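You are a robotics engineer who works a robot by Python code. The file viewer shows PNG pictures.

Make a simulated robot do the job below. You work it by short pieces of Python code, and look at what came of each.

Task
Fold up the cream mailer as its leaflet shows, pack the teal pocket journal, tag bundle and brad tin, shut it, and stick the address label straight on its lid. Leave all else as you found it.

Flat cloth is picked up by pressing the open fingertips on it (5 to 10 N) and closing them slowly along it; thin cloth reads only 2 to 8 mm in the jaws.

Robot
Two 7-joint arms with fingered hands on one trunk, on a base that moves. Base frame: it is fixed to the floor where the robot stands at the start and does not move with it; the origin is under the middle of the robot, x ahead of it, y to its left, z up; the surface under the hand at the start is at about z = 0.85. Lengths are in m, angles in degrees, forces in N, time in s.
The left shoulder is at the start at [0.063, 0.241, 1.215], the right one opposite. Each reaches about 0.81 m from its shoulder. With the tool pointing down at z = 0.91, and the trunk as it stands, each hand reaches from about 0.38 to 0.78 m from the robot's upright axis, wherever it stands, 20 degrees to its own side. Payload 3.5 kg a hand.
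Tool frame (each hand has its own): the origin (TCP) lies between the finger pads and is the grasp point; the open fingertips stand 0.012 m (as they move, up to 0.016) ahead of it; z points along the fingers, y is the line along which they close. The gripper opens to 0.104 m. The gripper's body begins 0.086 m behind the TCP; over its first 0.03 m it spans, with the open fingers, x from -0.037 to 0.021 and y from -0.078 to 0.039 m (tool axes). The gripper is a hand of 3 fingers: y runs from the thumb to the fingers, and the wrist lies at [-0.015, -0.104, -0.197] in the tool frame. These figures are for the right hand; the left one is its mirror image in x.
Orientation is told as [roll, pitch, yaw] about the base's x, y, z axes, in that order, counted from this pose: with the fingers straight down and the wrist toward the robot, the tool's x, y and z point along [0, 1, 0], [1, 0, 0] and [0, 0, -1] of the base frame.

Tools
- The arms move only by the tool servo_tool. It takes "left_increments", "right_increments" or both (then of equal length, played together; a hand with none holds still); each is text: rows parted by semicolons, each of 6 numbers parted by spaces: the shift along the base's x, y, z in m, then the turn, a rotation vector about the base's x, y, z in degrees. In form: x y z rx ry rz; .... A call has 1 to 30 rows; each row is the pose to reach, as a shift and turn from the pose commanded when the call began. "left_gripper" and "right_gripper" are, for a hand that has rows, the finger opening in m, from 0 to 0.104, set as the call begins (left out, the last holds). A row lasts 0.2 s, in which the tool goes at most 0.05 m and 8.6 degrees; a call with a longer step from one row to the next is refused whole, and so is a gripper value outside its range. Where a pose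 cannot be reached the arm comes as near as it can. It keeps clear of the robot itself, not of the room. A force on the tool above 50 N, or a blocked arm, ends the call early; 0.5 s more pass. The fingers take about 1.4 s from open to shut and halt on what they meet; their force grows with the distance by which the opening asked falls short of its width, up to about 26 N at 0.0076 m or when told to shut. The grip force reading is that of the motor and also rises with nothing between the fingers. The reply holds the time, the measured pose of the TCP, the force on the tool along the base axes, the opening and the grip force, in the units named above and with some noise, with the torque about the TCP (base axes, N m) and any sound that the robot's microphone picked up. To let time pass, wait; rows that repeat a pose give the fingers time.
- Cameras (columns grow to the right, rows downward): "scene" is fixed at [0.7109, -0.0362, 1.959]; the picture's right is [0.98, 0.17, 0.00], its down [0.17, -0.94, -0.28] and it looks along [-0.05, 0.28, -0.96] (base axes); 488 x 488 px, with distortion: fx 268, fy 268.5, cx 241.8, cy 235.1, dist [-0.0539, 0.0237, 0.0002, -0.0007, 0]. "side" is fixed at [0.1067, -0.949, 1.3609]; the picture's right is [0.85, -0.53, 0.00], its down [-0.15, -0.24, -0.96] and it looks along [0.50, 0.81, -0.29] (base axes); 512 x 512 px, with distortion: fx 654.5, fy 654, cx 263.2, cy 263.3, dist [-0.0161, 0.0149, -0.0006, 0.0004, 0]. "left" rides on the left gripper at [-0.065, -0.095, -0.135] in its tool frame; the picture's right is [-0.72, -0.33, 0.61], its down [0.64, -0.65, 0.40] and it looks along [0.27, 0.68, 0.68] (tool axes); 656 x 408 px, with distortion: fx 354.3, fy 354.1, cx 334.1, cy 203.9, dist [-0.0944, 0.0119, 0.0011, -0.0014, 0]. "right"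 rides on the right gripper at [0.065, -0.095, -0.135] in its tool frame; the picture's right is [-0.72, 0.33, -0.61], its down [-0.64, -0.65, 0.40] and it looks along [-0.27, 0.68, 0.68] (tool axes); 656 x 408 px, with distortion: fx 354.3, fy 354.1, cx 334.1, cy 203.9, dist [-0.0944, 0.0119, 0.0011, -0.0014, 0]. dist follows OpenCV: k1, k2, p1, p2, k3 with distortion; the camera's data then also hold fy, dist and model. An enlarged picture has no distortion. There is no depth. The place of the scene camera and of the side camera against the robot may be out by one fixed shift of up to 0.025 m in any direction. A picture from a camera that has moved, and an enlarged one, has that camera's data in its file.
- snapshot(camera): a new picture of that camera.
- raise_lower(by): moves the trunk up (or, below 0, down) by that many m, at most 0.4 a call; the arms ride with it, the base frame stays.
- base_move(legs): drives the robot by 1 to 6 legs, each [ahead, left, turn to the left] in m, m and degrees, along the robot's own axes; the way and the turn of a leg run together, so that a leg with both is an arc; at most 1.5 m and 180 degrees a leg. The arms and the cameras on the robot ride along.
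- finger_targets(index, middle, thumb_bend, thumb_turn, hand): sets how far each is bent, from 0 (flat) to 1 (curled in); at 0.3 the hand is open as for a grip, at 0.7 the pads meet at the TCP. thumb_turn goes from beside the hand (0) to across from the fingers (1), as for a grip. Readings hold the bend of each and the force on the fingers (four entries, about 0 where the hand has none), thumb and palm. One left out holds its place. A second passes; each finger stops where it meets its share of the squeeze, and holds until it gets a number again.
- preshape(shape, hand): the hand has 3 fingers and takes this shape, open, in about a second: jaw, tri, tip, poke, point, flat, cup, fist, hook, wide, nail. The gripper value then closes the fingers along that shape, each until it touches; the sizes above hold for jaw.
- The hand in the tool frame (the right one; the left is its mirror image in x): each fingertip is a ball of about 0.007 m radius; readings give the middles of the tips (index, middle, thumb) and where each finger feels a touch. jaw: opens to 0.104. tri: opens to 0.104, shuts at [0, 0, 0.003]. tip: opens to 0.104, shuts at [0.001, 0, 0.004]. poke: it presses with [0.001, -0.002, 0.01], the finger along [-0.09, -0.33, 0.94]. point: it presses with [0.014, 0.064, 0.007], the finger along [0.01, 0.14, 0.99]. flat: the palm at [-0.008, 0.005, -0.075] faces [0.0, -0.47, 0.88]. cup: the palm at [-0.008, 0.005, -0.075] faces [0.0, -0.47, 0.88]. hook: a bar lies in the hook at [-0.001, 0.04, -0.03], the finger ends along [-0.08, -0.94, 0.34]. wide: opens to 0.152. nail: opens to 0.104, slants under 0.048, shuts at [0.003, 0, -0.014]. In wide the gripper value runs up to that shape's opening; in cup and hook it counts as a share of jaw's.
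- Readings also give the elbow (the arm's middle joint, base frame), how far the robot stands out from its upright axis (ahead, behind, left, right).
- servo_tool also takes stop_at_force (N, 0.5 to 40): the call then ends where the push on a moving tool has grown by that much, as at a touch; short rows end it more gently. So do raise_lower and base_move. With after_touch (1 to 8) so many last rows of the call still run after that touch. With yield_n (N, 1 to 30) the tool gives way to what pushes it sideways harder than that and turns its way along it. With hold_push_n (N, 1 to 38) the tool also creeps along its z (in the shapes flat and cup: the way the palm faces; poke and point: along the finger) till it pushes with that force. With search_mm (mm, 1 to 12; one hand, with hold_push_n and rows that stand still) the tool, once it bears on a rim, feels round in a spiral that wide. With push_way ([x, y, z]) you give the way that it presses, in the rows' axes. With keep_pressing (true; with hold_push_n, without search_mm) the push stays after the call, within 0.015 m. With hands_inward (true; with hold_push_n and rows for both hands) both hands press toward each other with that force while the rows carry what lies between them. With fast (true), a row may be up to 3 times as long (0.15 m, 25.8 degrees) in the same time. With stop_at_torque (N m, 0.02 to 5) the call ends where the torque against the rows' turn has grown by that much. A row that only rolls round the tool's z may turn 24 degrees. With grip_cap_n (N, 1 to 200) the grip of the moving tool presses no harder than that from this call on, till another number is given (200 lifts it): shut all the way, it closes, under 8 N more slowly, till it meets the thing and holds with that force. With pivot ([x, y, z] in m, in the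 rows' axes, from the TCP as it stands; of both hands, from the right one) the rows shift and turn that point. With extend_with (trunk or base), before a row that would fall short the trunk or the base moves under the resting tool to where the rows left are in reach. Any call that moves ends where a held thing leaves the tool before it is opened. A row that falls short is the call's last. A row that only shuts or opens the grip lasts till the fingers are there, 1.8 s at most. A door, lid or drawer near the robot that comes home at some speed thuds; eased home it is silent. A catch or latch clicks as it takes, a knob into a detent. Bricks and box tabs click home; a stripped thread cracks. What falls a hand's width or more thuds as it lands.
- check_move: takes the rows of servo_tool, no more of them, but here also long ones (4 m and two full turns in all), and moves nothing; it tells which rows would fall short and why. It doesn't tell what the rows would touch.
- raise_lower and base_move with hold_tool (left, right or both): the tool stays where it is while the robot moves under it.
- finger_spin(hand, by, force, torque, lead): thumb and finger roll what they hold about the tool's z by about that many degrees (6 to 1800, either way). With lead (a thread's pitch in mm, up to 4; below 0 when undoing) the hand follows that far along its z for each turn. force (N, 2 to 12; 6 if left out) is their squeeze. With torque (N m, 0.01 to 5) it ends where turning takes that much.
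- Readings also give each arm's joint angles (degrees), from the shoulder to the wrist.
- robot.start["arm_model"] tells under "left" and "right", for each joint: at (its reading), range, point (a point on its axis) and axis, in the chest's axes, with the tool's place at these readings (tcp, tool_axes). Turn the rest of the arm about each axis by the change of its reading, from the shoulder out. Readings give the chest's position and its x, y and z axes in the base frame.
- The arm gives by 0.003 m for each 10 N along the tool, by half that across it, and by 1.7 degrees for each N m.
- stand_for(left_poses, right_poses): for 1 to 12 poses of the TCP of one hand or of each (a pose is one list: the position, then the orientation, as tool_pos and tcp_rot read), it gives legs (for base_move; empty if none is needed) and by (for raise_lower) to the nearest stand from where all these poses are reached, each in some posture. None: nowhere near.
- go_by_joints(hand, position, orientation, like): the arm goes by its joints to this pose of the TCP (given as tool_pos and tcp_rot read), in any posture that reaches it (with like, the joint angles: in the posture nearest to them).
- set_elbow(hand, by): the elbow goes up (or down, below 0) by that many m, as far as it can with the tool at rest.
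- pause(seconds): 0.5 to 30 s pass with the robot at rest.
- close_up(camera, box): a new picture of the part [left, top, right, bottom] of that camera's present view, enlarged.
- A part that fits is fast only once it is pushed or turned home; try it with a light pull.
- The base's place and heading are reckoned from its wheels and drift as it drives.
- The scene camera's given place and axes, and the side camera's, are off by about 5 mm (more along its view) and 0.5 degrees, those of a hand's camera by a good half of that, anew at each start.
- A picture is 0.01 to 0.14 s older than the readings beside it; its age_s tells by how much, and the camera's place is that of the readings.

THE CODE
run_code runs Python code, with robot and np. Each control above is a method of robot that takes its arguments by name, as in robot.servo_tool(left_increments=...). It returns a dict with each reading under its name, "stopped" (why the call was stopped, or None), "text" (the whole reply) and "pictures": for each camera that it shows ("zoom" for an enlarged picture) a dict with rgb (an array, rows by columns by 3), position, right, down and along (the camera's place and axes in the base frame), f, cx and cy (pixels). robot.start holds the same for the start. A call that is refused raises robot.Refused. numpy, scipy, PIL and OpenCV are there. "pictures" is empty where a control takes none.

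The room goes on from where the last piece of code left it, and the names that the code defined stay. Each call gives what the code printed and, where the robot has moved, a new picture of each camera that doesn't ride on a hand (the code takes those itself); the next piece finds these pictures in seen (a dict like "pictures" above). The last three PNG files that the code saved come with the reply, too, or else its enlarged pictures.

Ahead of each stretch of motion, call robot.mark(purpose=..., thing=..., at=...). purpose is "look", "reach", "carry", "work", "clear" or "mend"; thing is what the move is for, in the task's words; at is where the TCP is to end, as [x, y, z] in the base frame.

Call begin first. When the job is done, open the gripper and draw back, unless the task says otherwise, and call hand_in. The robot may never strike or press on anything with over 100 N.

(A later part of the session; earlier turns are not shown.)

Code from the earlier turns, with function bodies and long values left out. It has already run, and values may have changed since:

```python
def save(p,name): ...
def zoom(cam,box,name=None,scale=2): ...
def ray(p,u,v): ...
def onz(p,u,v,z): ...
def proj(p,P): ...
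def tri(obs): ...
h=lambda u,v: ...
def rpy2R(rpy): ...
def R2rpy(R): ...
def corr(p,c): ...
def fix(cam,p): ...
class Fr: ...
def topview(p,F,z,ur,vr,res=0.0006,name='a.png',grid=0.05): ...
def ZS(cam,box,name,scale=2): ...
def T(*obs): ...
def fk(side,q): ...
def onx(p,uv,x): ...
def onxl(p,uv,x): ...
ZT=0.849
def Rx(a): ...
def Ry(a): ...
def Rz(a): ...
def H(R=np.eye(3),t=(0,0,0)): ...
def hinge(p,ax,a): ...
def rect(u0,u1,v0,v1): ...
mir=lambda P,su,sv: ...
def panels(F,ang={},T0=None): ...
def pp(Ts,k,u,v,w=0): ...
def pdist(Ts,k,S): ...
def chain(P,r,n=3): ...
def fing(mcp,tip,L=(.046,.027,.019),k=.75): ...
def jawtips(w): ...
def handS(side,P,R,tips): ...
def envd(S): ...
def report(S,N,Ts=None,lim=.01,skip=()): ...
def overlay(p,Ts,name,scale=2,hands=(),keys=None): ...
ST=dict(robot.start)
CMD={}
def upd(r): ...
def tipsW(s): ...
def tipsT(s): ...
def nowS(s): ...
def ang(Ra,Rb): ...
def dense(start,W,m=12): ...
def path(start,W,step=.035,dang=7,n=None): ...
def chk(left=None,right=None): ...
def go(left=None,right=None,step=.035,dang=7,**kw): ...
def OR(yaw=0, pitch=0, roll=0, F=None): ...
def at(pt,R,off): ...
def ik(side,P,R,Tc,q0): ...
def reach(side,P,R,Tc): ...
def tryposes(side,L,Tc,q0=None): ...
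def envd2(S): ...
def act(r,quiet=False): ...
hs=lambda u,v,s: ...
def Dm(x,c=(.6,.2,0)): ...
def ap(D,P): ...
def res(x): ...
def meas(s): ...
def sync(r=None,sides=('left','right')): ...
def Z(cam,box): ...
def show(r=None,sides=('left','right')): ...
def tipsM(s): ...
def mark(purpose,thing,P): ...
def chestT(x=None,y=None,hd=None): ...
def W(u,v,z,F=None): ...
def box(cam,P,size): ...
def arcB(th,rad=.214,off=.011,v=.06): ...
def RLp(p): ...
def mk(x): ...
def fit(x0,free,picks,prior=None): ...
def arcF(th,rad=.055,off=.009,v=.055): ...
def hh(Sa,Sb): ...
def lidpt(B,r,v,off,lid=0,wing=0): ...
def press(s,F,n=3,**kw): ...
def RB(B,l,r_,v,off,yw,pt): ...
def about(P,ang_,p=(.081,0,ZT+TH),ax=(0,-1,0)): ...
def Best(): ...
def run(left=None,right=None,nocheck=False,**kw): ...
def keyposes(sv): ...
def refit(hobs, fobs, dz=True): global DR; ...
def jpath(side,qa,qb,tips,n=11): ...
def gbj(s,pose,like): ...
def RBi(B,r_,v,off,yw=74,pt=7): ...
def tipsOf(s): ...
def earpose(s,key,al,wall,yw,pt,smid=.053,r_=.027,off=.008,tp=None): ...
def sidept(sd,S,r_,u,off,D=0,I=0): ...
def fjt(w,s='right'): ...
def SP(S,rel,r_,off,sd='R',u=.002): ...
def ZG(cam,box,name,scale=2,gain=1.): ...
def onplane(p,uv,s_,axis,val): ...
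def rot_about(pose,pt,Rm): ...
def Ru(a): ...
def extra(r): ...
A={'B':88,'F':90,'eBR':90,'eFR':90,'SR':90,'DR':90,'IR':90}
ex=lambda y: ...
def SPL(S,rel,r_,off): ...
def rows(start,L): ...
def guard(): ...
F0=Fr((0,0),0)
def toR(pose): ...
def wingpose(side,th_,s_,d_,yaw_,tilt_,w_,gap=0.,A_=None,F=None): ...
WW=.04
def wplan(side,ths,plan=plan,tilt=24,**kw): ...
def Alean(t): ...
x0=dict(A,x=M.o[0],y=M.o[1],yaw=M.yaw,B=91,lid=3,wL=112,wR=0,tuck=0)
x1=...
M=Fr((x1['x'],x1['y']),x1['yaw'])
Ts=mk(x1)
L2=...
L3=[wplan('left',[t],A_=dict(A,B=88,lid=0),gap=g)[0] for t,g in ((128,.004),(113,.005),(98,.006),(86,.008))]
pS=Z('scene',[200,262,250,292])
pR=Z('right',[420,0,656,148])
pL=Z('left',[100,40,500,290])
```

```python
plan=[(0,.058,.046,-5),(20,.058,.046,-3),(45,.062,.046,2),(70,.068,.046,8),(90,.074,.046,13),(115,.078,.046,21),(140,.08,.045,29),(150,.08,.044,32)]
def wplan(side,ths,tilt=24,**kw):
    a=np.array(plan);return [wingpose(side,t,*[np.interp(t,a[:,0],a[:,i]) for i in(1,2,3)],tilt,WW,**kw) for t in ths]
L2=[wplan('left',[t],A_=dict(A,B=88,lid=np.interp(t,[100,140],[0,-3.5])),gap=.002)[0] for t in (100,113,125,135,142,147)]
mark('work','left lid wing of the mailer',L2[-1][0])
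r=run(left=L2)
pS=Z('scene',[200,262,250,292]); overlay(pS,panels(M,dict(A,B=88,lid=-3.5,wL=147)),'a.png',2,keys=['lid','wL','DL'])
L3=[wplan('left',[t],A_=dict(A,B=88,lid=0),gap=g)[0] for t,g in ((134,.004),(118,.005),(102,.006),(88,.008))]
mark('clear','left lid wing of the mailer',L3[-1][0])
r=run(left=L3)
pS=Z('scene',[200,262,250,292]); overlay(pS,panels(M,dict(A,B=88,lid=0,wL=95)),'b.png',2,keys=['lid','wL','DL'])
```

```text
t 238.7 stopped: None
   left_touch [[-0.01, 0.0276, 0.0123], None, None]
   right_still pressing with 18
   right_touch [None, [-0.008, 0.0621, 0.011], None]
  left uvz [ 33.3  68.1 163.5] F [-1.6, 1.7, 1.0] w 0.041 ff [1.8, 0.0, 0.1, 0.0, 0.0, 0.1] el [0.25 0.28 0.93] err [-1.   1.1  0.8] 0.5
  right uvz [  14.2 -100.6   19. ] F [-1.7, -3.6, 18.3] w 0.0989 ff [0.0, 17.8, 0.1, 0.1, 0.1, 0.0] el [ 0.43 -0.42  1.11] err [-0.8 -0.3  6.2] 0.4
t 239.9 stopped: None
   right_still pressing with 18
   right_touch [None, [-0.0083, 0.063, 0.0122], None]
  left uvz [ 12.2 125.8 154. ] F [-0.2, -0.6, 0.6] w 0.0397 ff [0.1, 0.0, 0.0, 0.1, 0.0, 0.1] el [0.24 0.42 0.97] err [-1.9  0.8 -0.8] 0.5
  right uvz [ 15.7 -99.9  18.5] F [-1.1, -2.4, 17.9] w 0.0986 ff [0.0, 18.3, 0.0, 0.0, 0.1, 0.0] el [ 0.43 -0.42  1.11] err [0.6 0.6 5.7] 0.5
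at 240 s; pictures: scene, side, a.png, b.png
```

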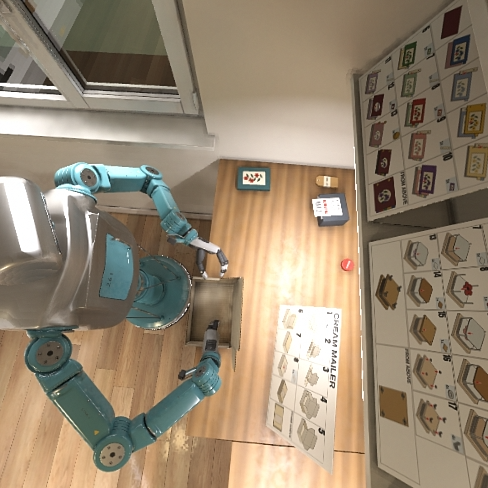

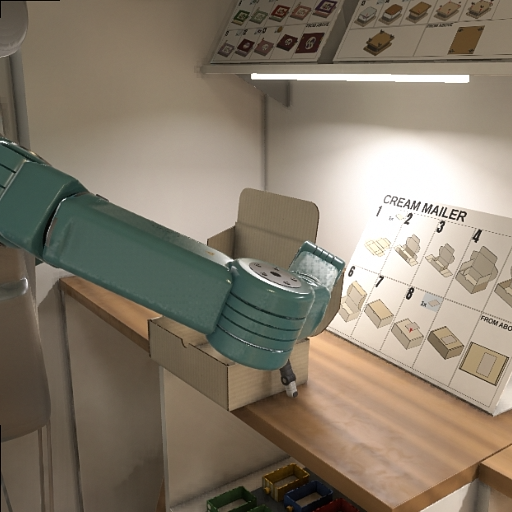

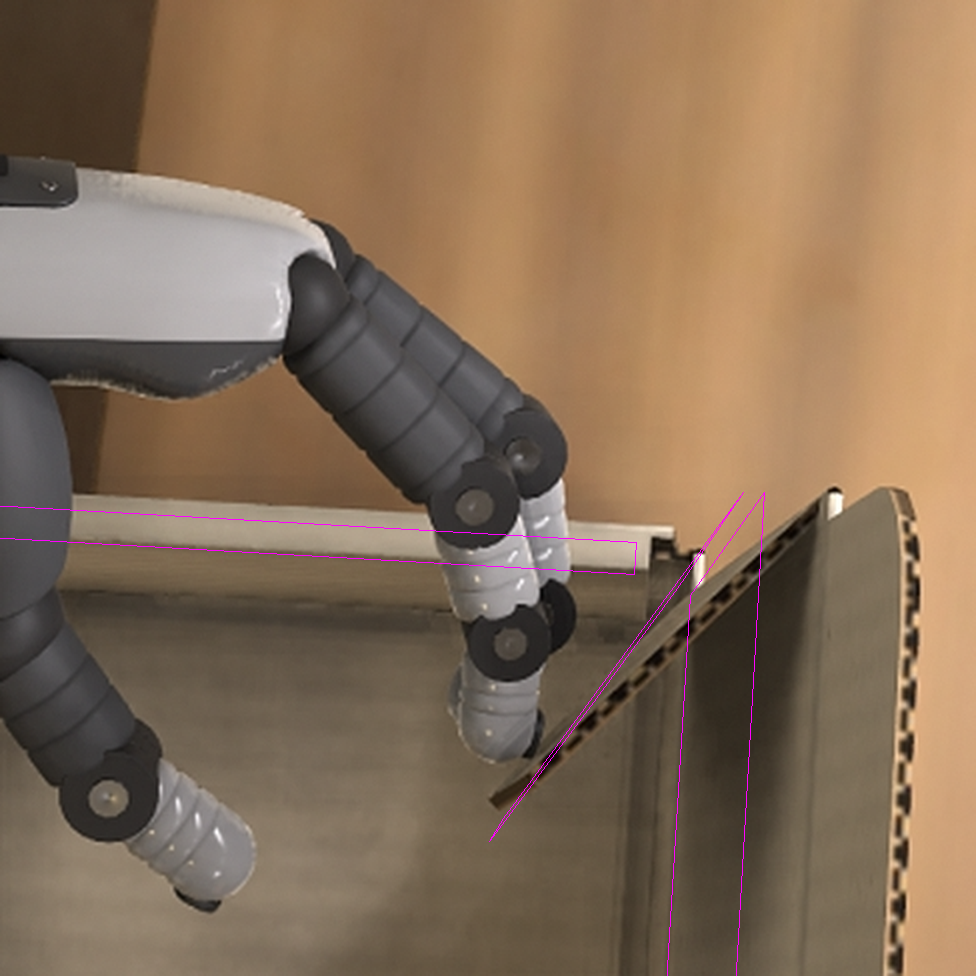

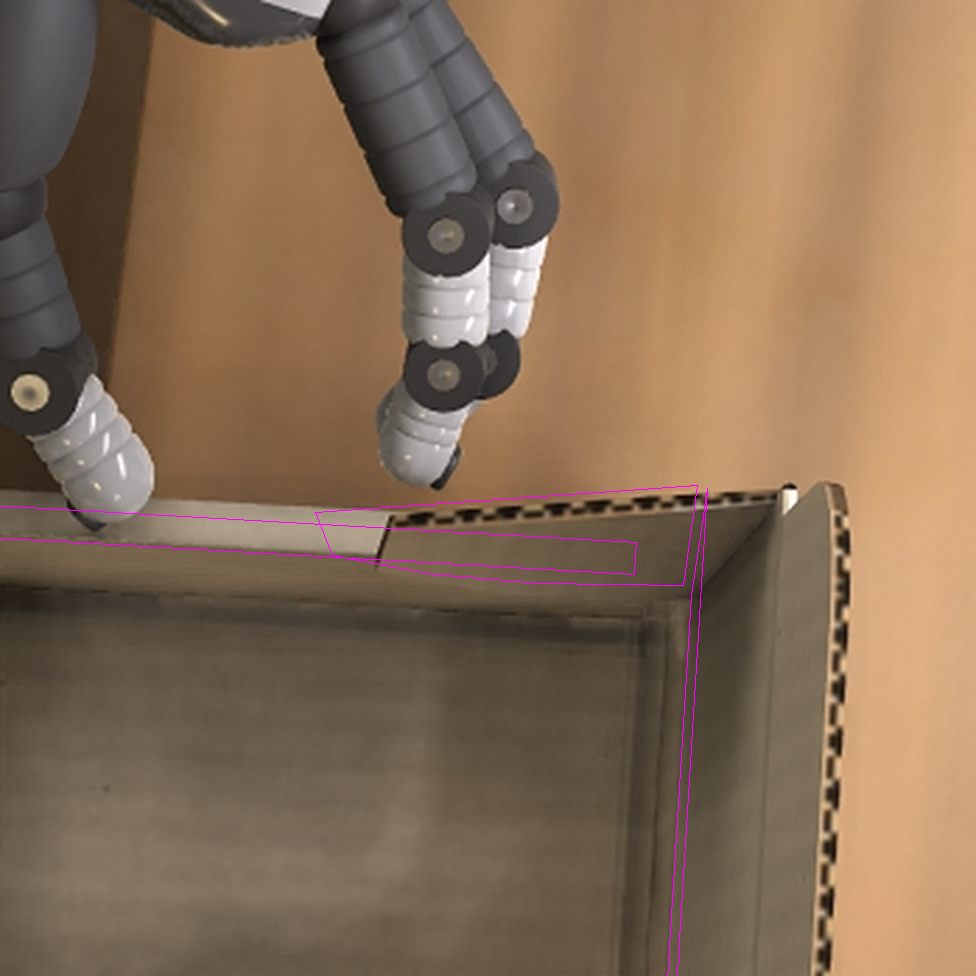

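```python
x0=dict(A,x=M.o[0],y=M.o[1],yaw=M.yaw,B=87,lid=-3,wL=95,wR=0,tuck=0)
x1=fit(x0,['lid','wL'],[(pS,(390,519),2,'wL',(.278,.172,.0015)),(pS,(780,498),2,'wL',(.3,.113,.0015)),(pS,(826,900),2,'tuck',(.3755,.035,.0015))])
A.update(B=87,lid=round(x1['lid'],1),wL=95)
pS=Z('scene',[180,240,260,370]); overlay(pS,panels(M,A),'a.png',2,keys=['lid','tuck','wL','wR','F','SL','SR'])
Ts=panels(M,A)
LP=(W(-.048,.04,.024),OR(0,-6))
WL=[(W(-.03,.128,.155),OR(8,0,-56)),(W(-.058,.085,.135),OR(3,-3,-25)),(W(-.05,.045,.085),OR(0,-6,-3)),LP]
p0=wplan('right',[0],gap=.012)[0]
WR=[(W(.013,-.104,.07),OR(90,-4)),(W(.004,-.135,.122),OR(78,10,8)),(W(.028,-.198,.14),OR(45,22,35)),(p0[0]+M.R@[-.002,-.048,.008],OR(12,5,60)),p0]
PR=path(CMD['right'],WR,.035,8);PL=path(CMD['left'],WL,.035,8,len(PR))
Tc=chestT();ql=ST['left_joint angles'];qr=ST['right_joint angles']
for i,(a,b) in enumerate(zip(PL,PR)):
    wl=min(.104,.04+.015*i);wr=max(.04,.104-.015*max(0,i-4))
    Sl=handS('left',*a,jawtips(wl));Sr=handS('right',*b,jawtips(wr));ql,e,el=ik('left',*a,Tc,ql);qr,e2,er=ik('right',*b,Tc,qr)
    print(i,np.round((M.l(a[0])-[0,0,ZT])*1000),report(*Sl,Ts,.012),el.round(2),np.round((M.l(b[0])-[0,0,ZT])*1000),report(*Sr,Ts,.012),er.round(2),hh(Sl,Sr)[0])
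print(chk(left=PL,right=PR))
Sl=handS('left',*LP,jawtips(.104))
for t in(20,60,100,130,148):
    ps=wplan('right',[t],A_=dict(A,B=88,lid=0))[0];print(t,hh(Sl,handS('right',*ps,jawtips(WW))))
print(report(*Sl,panels(M,dict(A,B=91,lid=10)),.03))
```

```text
{'lid': -4.5, 'wL': 94.5} [16. -0. -9.  3. -0. 46.]
0 [ -8. 127. 155.] {} [0.24 0.43 0.98] [  14. -102.   47.] {} [ 0.43 -0.42  1.12] 164
1 [-27. 128. 155.] {} [0.25 0.43 0.98] [  12. -106.   78.] {} [ 0.43 -0.43  1.13] 161
2 [-35. 127. 155.] {} [0.26 0.43 0.99] [   8. -117.  103.] {} [ 0.42 -0.44  1.14] 171
3 [-41. 122. 153.] {} [0.28 0.43 1.  ] [   5. -132.  120.] {} [ 0.4  -0.45  1.15] 181
4 [-46. 116. 151.] {} [0.3  0.42 1.  ] [   4. -145.  127.] {} [ 0.39 -0.46  1.15] 189
5 [-51. 108. 147.] {} [0.32 0.4  1.  ] [   7. -161.  132.] {} [ 0.38 -0.47  1.15] 205
6 [-55.  99. 143.] {} [0.34 0.39 1.01] [  12. -177.  135.] {} [ 0.38 -0.47  1.15] 220
7 [-57.  90. 138.] {} [0.35 0.37 1.02] [  19. -190.  138.] {} [ 0.37 -0.47  1.15] 233
8 [-58.  82. 133.] {} [0.37 0.35 1.02] [  26. -197.  140.] {} [ 0.37 -0.47  1.15] 241
9 [-57.  72. 126.] {} [0.38 0.33 1.03] [  36. -200.  141.] {} [ 0.37 -0.47  1.15] 239
10 [-55.  62. 115.] {} [0.39 0.31 1.04] [  50. -203.  141.] {} [ 0.38 -0.47  1.14] 238
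11 [-52.  52. 103.] {} [0.4  0.3  1.04] [  64. -206.  142.] {'wR': ('index', 10)} [ 0.38 -0.46  1.14] 237
12 [-50.  46.  88.] {} [0.4  0.28 1.05] [  77. -208.  142.] {'wR': ('index', 12)} [ 0.38 -0.46  1.14] 238
13 [-49.  42.  68.] {} [0.4  0.27 1.05] [  84. -209.  143.] {} [ 0.38 -0.46  1.14] 240
14 [-48.  41.  46.] {} [0.39 0.27 1.04] [  85. -194.  140.] {'wR': ('index', 10)} [ 0.37 -0.47  1.14] 222
15 [-48.  40.  24.] {'table': ('middle', 7), 'base': ('middle', 4), 'F': ('thumb', 4)} [0.39 0.27 1.03] [  86. -161.  135.] {'wR': ('index', 9)} [ 0.37 -0.47  1.14] 189
every row is in reach
left fingertips at the last pose, as now bent (base frame): [[0.558, -0.012, 0.866], [0.556, 0.005, 0.867], [0.503, -0.012, 0.875]]
right fingertips at the last pose, as now bent (base frame): [[0.742, -0.179, 0.984], [0.744, -0.185, 0.968], [0.628, -0.21, 0.981]]
20 (178, 'cam', 'thumb')
60 (139, 'cam', 'thumb')
100 (100, 'cam', 'thumb')
130 (83, 'cam', 'thumb')
148 (66, 'cam', 'wrist')
{'table': ('middle', 7), 'base': ('middle', 4), 'F': ('thumb', 4)}
at 240 s; pictures: scene, side, a.png
```

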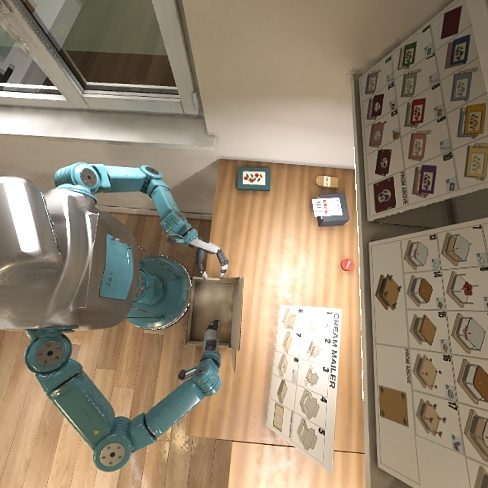

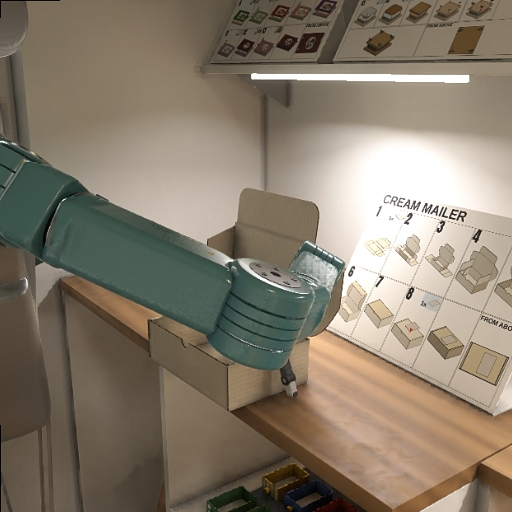

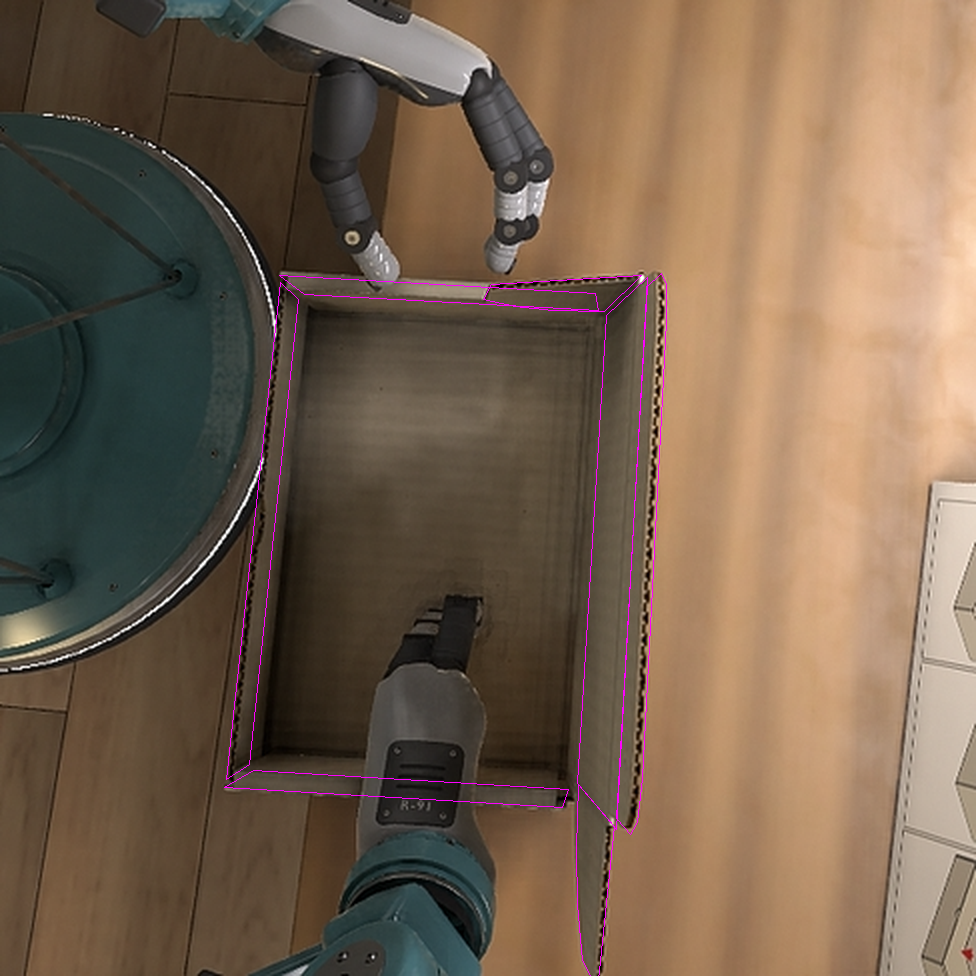

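```python
LP=(W(-.057,.022,.023),OR(0,-6))
WL=[(W(-.03,.128,.155),OR(8,0,-56)),(W(-.06,.08,.135),OR(3,-3,-25)),(W(-.058,.028,.085),OR(0,-6,-3)),LP]
WR=[(W(.013,-.104,.07),OR(90,-4)),(W(.004,-.135,.122),OR(78,10,8)),(W(.028,-.20,.14),OR(45,22,35)),(p0[0]+M.R@[0,-.052,.008],OR(12,5,60)),p0]
PR=path(CMD['right'],WR,.035,8);PL=path(CMD['left'],WL,.035,8,len(PR))
mark('reach','right lid wing of the mailer (left hand holds the base)',p0[0])
r=run(left=PL[:4],right=PR[:4],lg=.104,quiet=True)
r=run(left=PL[4:],right=PR[4:],rg=WW)
print(tipsM('left'),tipsM('right'))
r=press('left',18)
print(tipsM('left'))
pS=Z('scene',[180,240,260,370]); overlay(pS,panels(M,A),'a.png',2,keys=['lid','tuck','wL','wR','F','SL','SR'])
```

```text
t 244.6 stopped: None
  left uvz [-58.   23.2  20.2] F [0.3, 0.2, 0.2] w 0.0987 ff [0.0, 0.0, 0.0, 0.0, 0.1, 0.0] el [0.41 0.26 1.07] err [-1.2  1.1 -2.8] 0.5
  right uvz [  84.4 -163.1  132.2] F [0.3, -0.3, 0.6] w 0.0388 ff [0.0, 0.1, 0.0, 0.0, 0.0, 0.0] el [ 0.36 -0.47  1.11] err [-1.6 -2.3 -2.4] 1.8
[[  -0.3   16.8   10.3]
 [  -0.    34.1    9.7]
 [-116.6   23.9   25. ]] [[ 110.4 -154.5  135.7]
 [ 111.  -160.3  120.6]
 [  55.8 -163.4  131. ]]
t 245.7 stopped: None
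   left_mean force [-1.45, 0.42, 11.31]
   left_still pressing with 18
   left_touch [None, [0.0106, 0.0616, 0.0106], None]
   right_mean force [0.02, 0.24, -0.07]
  left uvz [-57.6  21.6  17.9] F [-1.5, 0.9, 14.9] w 0.0978 ff [0.1, 15.1, 0.1, 0.0, 0.1, 0.0] el [0.41 0.26 1.07] err [0. 0. 0.] 0.0
  right uvz [  83.3 -163.2  134. ] F [-1.6, -0.1, -0.9] w 0.0388 ff [0.0, 0.1, 0.0, 0.1, 0.0, 0.0] el [ 0.36 -0.46  1.11] err [-2.7 -2.5 -0.6] 1.9
[[   0.5   15.2   10.1]
 [   1.4   32.9   10.8]
 [-116.4   22.3   20.6]]
at 246 s; pictures: scene, side, a.png
```

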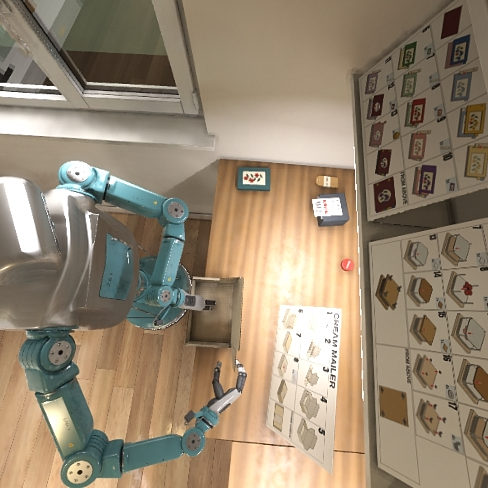

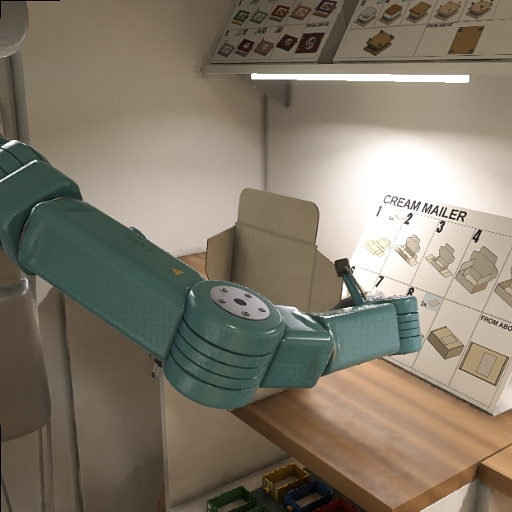

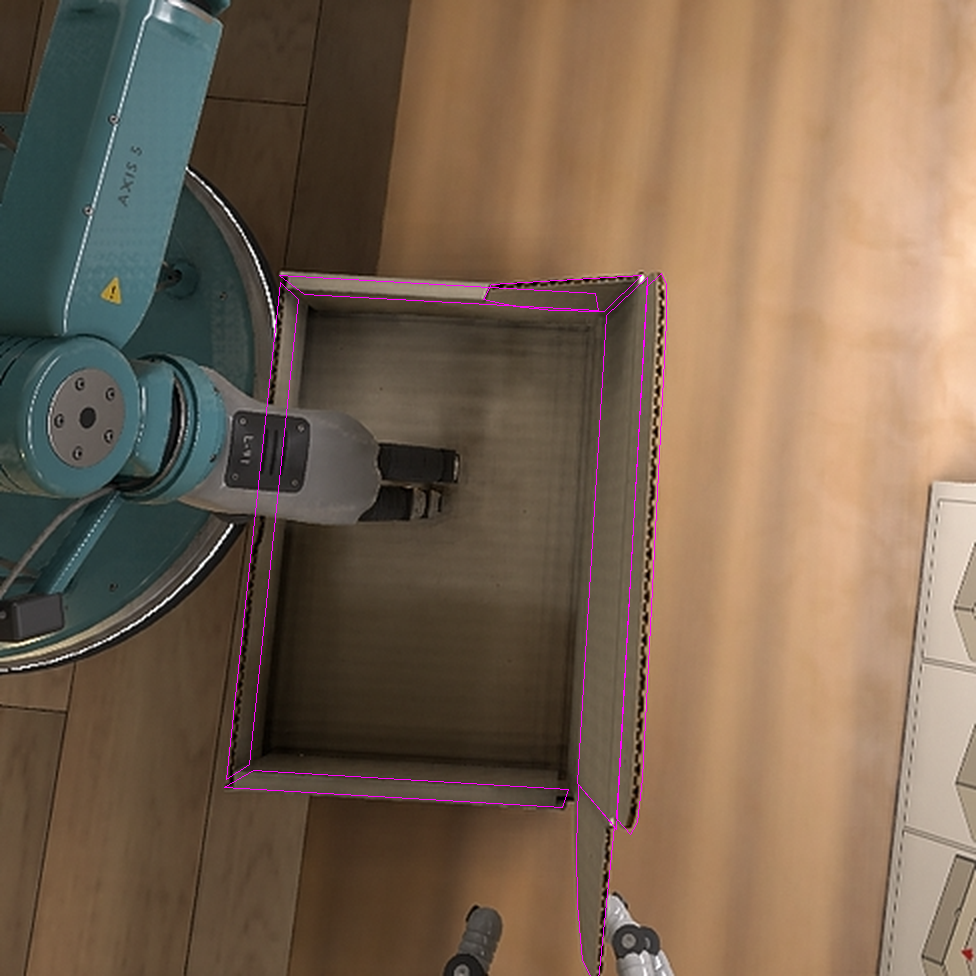

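```python
sync(sides=('right',))
def Alean(t):
    return dict(A,B=np.interp(t,[0,15,90,140],[87,91,91,88]),lid=np.interp(t,[0,15,40,90,112,140],[-3,6,8,3,0,-4]))
ths=[0,4,8,13,22,32,42,52,62,72,82,92,102,112,121,130,137,143,148,149]
L1=[wplan('right',[t],A_=Alean(t),gap=np.interp(t,[0,90],[0,.002]))[0] for t in ths]
for ps in L1: print(np.round((M.l(ps[0])-[0,0,ZT])*1000),end=' ')
mark('work','right lid wing of the mailer',L1[-1][0])
r=run(right=L1)
print(tipsM('right'))
pS=Z('scene',[180,260,260,370]); overlay(pS,panels(M,dict(A,B=87,lid=-6,wR=142)),'a.png',2,keys=['lid','tuck','wL','wR','F'])
```

```text
[  73. -161.  137.] [  65. -161.  138.] [  57. -161.  138.] [  47. -161.  137.] [  37. -160.  137.] [  28. -157.  137.] [  20. -152.  137.] [  14. -147.  139.] [   9. -140.  141.] [   5. -132.  144.] [   3. -124.  148.] [   2. -115.  151.] [   5. -105.  154.] [  9. -96. 158.] [ 15. -87. 160.] [ 22. -80. 162.] [ 28. -74. 163.] [ 32. -70. 163.] [ 36. -66. 163.] [ 36. -66. 163.] t 250.5 stopped: None
   left_still pressing with 18
   left_touch [None, [0.0105, 0.0659, 0.0109], None]
   right_touch [[0.0102, 0.0278, 0.0121], None, None]
  left uvz [-57.3  23.9  17.4] F [-2.6, 0.2, 17.9] w 0.0989 ff [0.0, 18.6, 0.1, 0.1, 0.0, 0.1] el [0.41 0.26 1.06] err [0.3 2.4 3.6] 1.1
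  right uvz [ 37.3 -67.9 159.4] F [-1.1, -0.4, -0.1] w 0.0389 ff [1.9, 0.0, 0.1, 0.0, 0.1, 0.0] el [ 0.43 -0.43  1.27] err [ 1.4 -1.9 -3.3] 0.5
[[ 63.1 -77.2 162.7]
 [ 59.8 -82.3 147.7]
 [ 14.8 -50.3 158.3]]
at 251 s; pictures: scene, side, a.png
```

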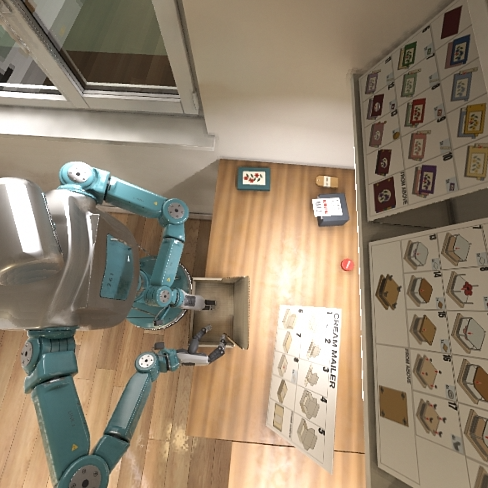

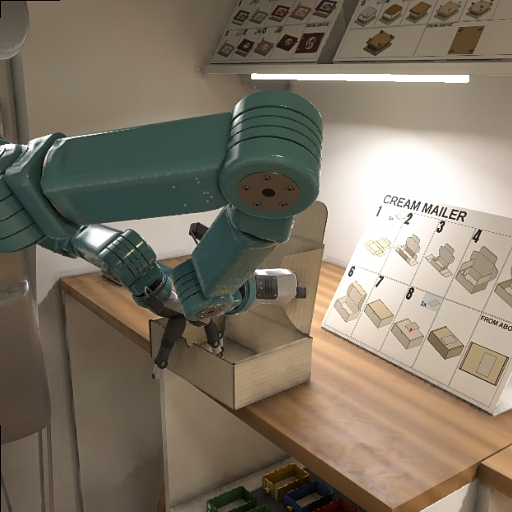

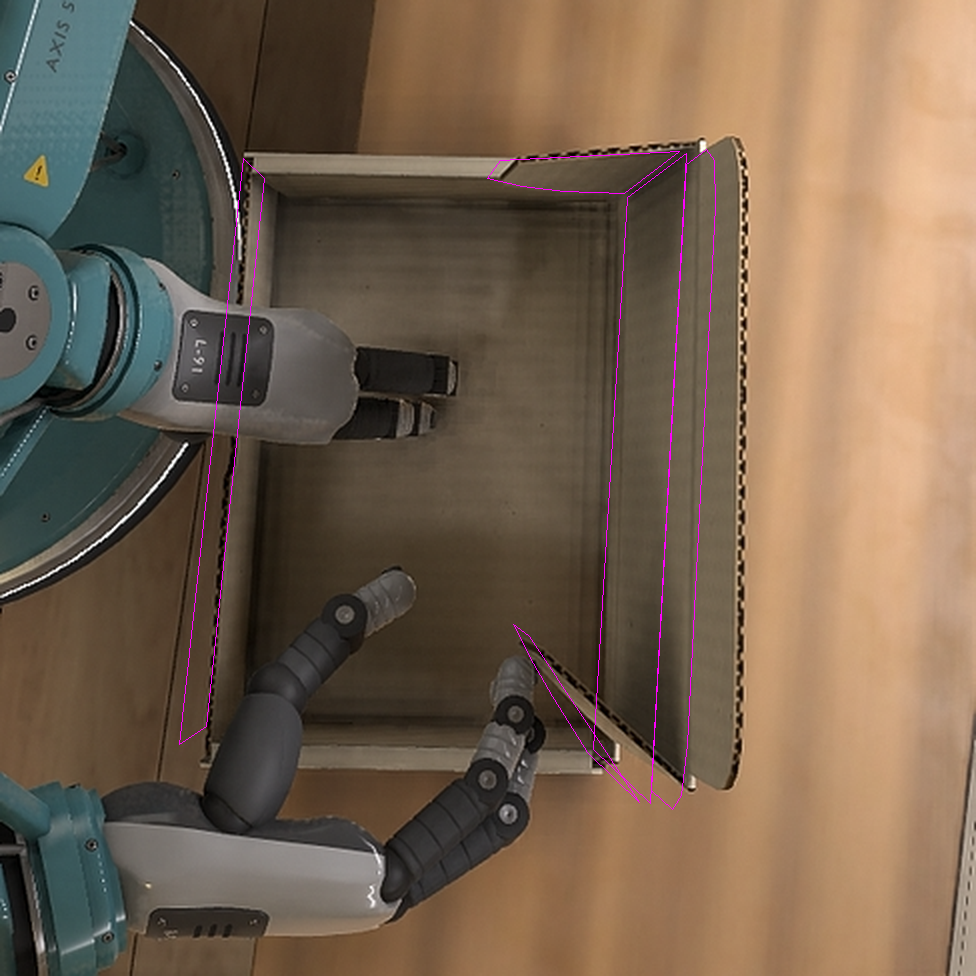

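```python
x0=dict(A,x=M.o[0],y=M.o[1],yaw=M.yaw,B=87,lid=-8,wL=95,wR=132,tuck=0)
x1=fit(x0,['x','y','yaw','lid','wR','wL'],[(pS,(527,650),2,'wR',(.278,-.172,.0015)),(pS,(686,783),2,'wR',(.3,-.113,.0015)),(pS,(513,162),2,'wL',(.278,.172,.0015)),(pS,(697,146),2,'wL',(.3,.113,.0015)),(pS,(249,159),2,'F',(-.152,.1175,.0015)),(pS,(208,760),2,'F',(-.152,-.1175,.0015))])
overlay(pS,mk(x1),'a.png',2,keys=['lid','tuck','wL','wR','F','SR','SL'])
Ts=mk(x1);print(report(*nowS('right'),Ts,.01))
o=pp(Ts,'wR',.154,-.11,0);es=(pp(Ts,'wR',.254,-.11,0)-o)*10;ed=(pp(Ts,'wR',.154,-.21,0)-o)*10;en=(pp(Ts,'wR',.154,-.11,-.1)-o)*10
print([np.round(np.array([es,ed,en])@(t-o)*1000,1) for t in tipsW('right')])
```

```text
{'x': 0.5923, 'y': -0.0376, 'yaw': 9.0, 'lid': -8.3, 'wR': 132.3, 'wL': 95.6} [24.  3. -3. -1. 11. -0. -6. -0. -0.  7. -0. -6.]
{'wR': ('index', -1)}
[array([79.2, 55.2,  7.4]), array([63.8, 52.3, 11.3]), array([ 65.6, 108.2,  16.7])]
at 251 s; pictures: a.png
```

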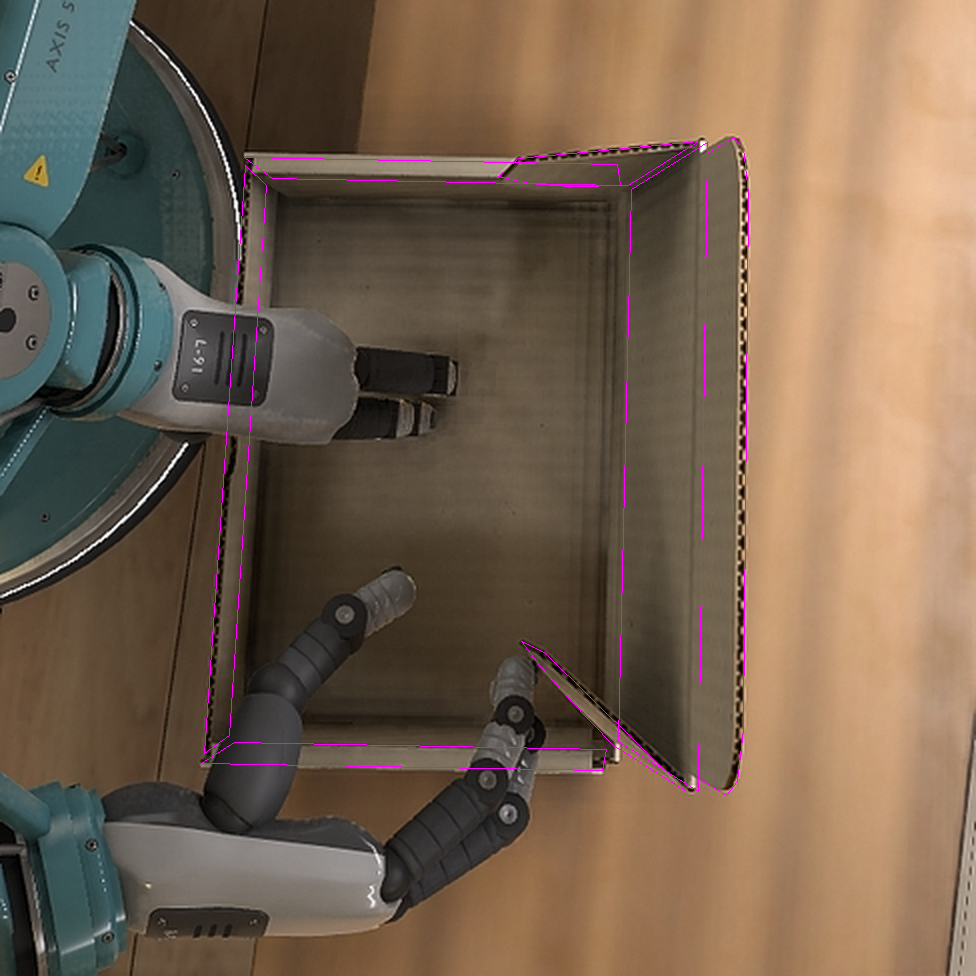

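```python
M=Fr((x1['x'],x1['y']),x1['yaw']);A.update(lid=-8.3)
Pa,Ra=CMD['right']
L2=[(Pa-en*.0055-ed*.001,Ra),(Pa-en*.011-ed*.003,Ra),(Pa-en*.011-ed*.003,Ra)]
r=run(right=L2)
pS=Z('scene',[180,260,260,370]); overlay(pS,panels(M,dict(A,lid=-10,wR=141)),'a.png',2,keys=['lid','tuck','wL','wR','F'])
L3=[wplan('right',[t],A_=dict(A,lid=-6),gap=g)[0] for t,g in ((132,.004),(117,.005),(102,.006),(86,.008))]
mark('clear','right lid wing of the mailer',L3[-1][0])
r=run(right=L3)
pS=Z('scene',[180,260,260,370]); overlay(pS,panels(M,dict(A,lid=-7,wR=95)),'b.png',2,keys=['lid','tuck','wL','wR','F'])
```

```text
t 251.7 stopped: None
   left_still pressing with 18
   left_touch [None, [0.011, 0.0636, 0.0115], None]
   right_touch [[0.0101, 0.0285, 0.0123], None, None]
  left uvz [-61.1  25.3  17.1] F [1.1, 1.6, 19.3] w 0.0989 ff [0.1, 18.6, 0.0, 0.1, 0.1, 0.1] el [0.41 0.26 1.06] err [1.4 1.6 3.3] 1.1
  right uvz [ 37.2 -63.3 157.9] F [-1.6, -0.2, 0.2] w 0.0398 ff [1.8, 0.0, 0.0, 0.1, 0.1, 0.1] el [ 0.44 -0.42  1.27] err [ 0.3 -2.5 -3. ] 0.4
t 253.2 stopped: None
   left_still pressing with 18
   left_touch [None, [0.0109, 0.0613, 0.0108], None]
  left uvz [-59.2  25.2  16.3] F [3.6, 1.3, 18.2] w 0.0989 ff [0.0, 17.8, 0.1, 0.1, 0.0, 0.0] el [0.41 0.26 1.06] err [3.3 1.8 2.5] 1.4
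  right uvz [  27.2 -128.   154.8] F [0.5, -0.1, -0.3] w 0.0404 ff [0.0, 0.0, 0.0, 0.0, 0.0, 0.1] el [ 0.33 -0.5   1.21] err [ 2.2 -1.  -3.9] 0.4
at 253 s; pictures: scene, side, a.png, b.png
```

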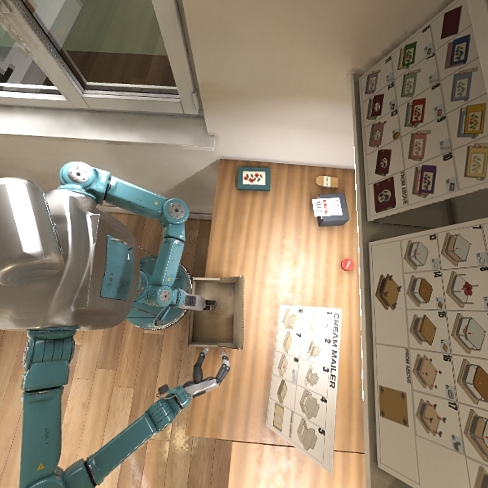

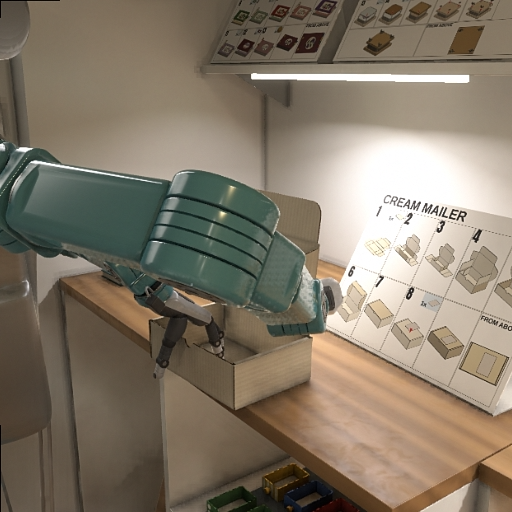

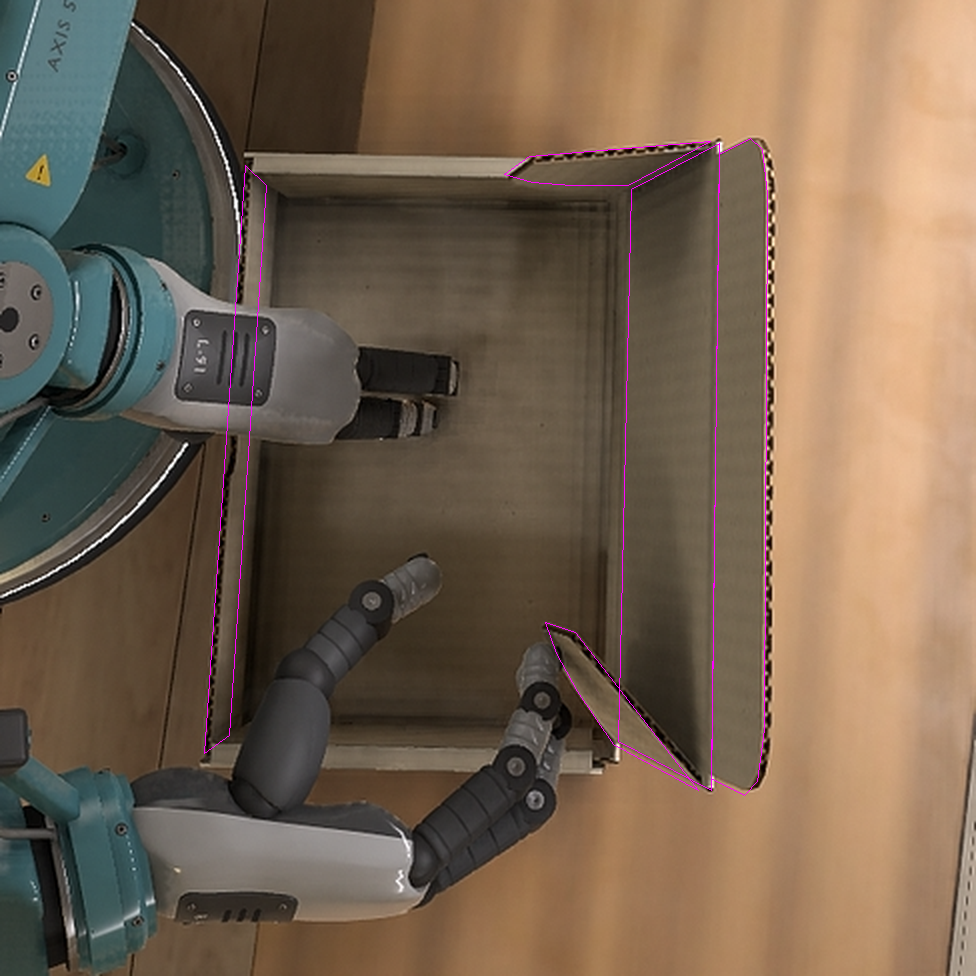

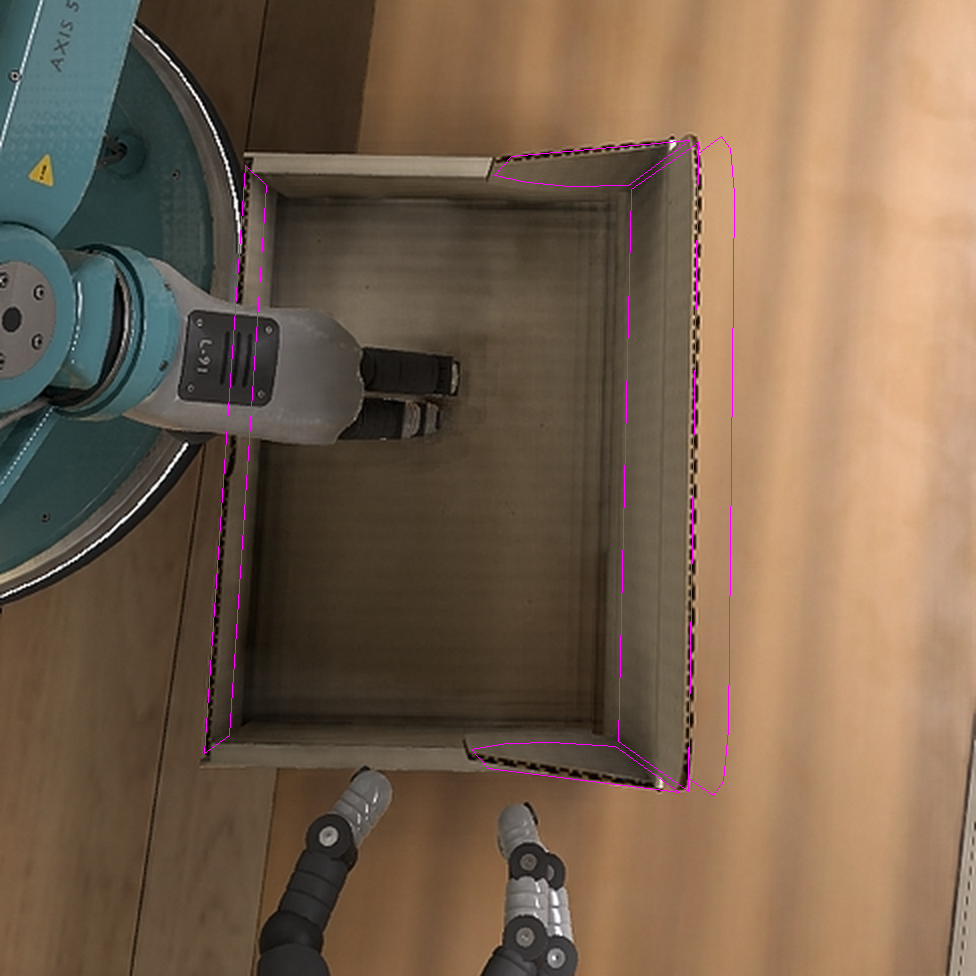

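```python
A.update(lid=-4.2,wL=95,wR=96)
Ts=panels(M,A);Tc=chestT()
TT=np.array([0,-.0585,.002])
def thumbat(u,v,z,pt,F=None): return at(W(u,v,z,F),OR(0,pt,0,F),TT)
for ps in [thumbat(-.105,.022,.024,14),thumbat(-.09,.022,.024,14)]:
    print(np.round((M.l(ps[0])-[0,0,ZT])*1000),report(*handS('left',*ps,jawtips(.104)),Ts,.02))
print(ST['left_joint angles'],ST['right_joint angles'])
def trace(side,poses,Tc_,q,w=.104,Ts_=None,lim=.02,step=.04,quiet=False):
    out=[]
    PP=path(poses[0],poses[1:],step,10)
    for ps in PP:
        q,e,el=ik(side,*ps,Tc_,q);out.append((q,e,el))
    print('  end q',np.round(q),'maxerr',round(max(o[1] for o in out),4),'elbow',el.round(2),'max elbow y',round(max(o[2][1] for o in out),2),'reach',reach(side,*poses[-1],Tc_)[0])
    return q
J=(np.array([.655,.556,.860]),OR(98,0,0,F0))
MB=Fr((.655,-.025),6)
place=(W(0,0,.015,MB),OR(0,0,0,MB))
up=lambda p_,h_:(p_[0]+[0,0,h_],p_[1])
for st in [(.2,.03,10),(.2,.03,0),(.22,.06,-5),(.21,.03,20)]:
    print(st);Tc_=chestT(*st)
    q=ik('left',*up(place,.12),Tc_,ST['left_joint angles'])[0]
    q=trace('left',[up(place,.12),up(J,.08),J],Tc_,q)
    q=trace('left',[J,up(J,.1),up(place,.11),place],Tc_,q)
```

```text
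[-49.  22.  40.] {'F': ('thumb', 14)}
[-34.  22.  40.] {'base': ('thumb', 14), 'F': ('thumb', -1)}
[66.8, -5.1, -91.4, 96.8, 26.4, -97.4, 93.1] [-36.7, 94.7, 12.0, 118.7, 67.4, 10.0, 83.6]
(0.2, 0.03, 10)
  end q [  63.   45.  -64.   76.   33. -101.  113.] maxerr 0.0 elbow [0.38 0.51 1.09] max elbow y 0.54 reach 0.492
  end q [  78.  -10. -101.   83.   35.  -84.   97.] maxerr 0.0002 elbow [0.51 0.25 1.11] max elbow y 0.53 reach 0.472
(0.2, 0.03, 0)
  end q [ 61.  64. -70.  88.  44. -97. 123.] maxerr 0.0002 elbow [0.4  0.53 1.13] max elbow y 0.55 reach 0.457
  end q [  82.    1. -104.   94.   38.  -87.  108.] maxerr 0.0003 elbow [0.55 0.25 1.13] max elbow y 0.55 reach 0.438
(0.22, 0.06, -5)
  end q [ 73.  75. -91. 101.  52. -94. 136.] maxerr 0.0002 elbow [0.43 0.57 1.17] max elbow y 0.59 reach 0.413
  end q [  87.   -1. -109.   97.   43.  -89.  118.] maxerr 0.0002 elbow [0.6  0.24 1.15] max elbow y 0.58 reach 0.429
(0.21, 0.03, 20)
  end q [ 68.  29. -67.  64.  29. -98. 108.] maxerr 0.0 elbow [0.38 0.48 1.09] max elbow y 0.52 reach 0.522
  end q [ 74. -20. -99.  75.  32. -82.  89.] maxerr 0.0002 elbow [0.47 0.24 1.1 ] max elbow y 0.51 reach 0.496
at 253 s; pictures: none, as the robot has not moved
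```

```python
park=(W(-.11,-.26,.20,MB),OR(48,0,0,MB))
WR=[(W(.0,-.19,.17),OR(0,5,50)),park]
WL=[thumbat(-.116,.022,.03,4),thumbat(-.10,.022,.024,14)]
PR=path(CMD['right'],WR,.04,8)
PL=path(CMD['left'],WL,.02,6)
PL2=path(PL[-1],[thumbat(-.085,.022,.024,14),thumbat(-.024,.022,.024,14)],.012)
print(len(PR),len(PL),len(PL2))
for ps in PR: print(report(*handS('right',*ps,jawtips(WW)),Ts,.02),end='')
mark('carry','cream mailer (slide it onto the table)',PL2[-1][0])
r=run(left=PL+PL2,right=PR)
pS=Z('scene',[180,250,280,350]); overlay(pS,panels(MB,A),'a.png',2,keys=['lid','tuck','wL','wR','F','SL','SR'])
```

```text
11 4 7
{}{}{}{}{}{}{}{}{}{}{}t 256.2 stopped: None
  left uvz [31.6 22.4 34.2] F [-0.3, -0.4, -0.2] w 0.0981 ff [0.1, 0.0, 0.0, 0.1, 0.3, 0.0] el [0.41 0.25 1.06] err [-0.7  0.3 -5.9] 1.6
  right uvz [ -57.5 -251.5  197.6] F [-1.1, -0.5, 0.0] w 0.0404 ff [0.0, 0.0, 0.0, 0.0, 0.1, 0.0] el [ 0.31 -0.41  1.43] err [ 2.1  0.1 -2.4] 0.2
at 256 s; pictures: scene, side, a.png
```

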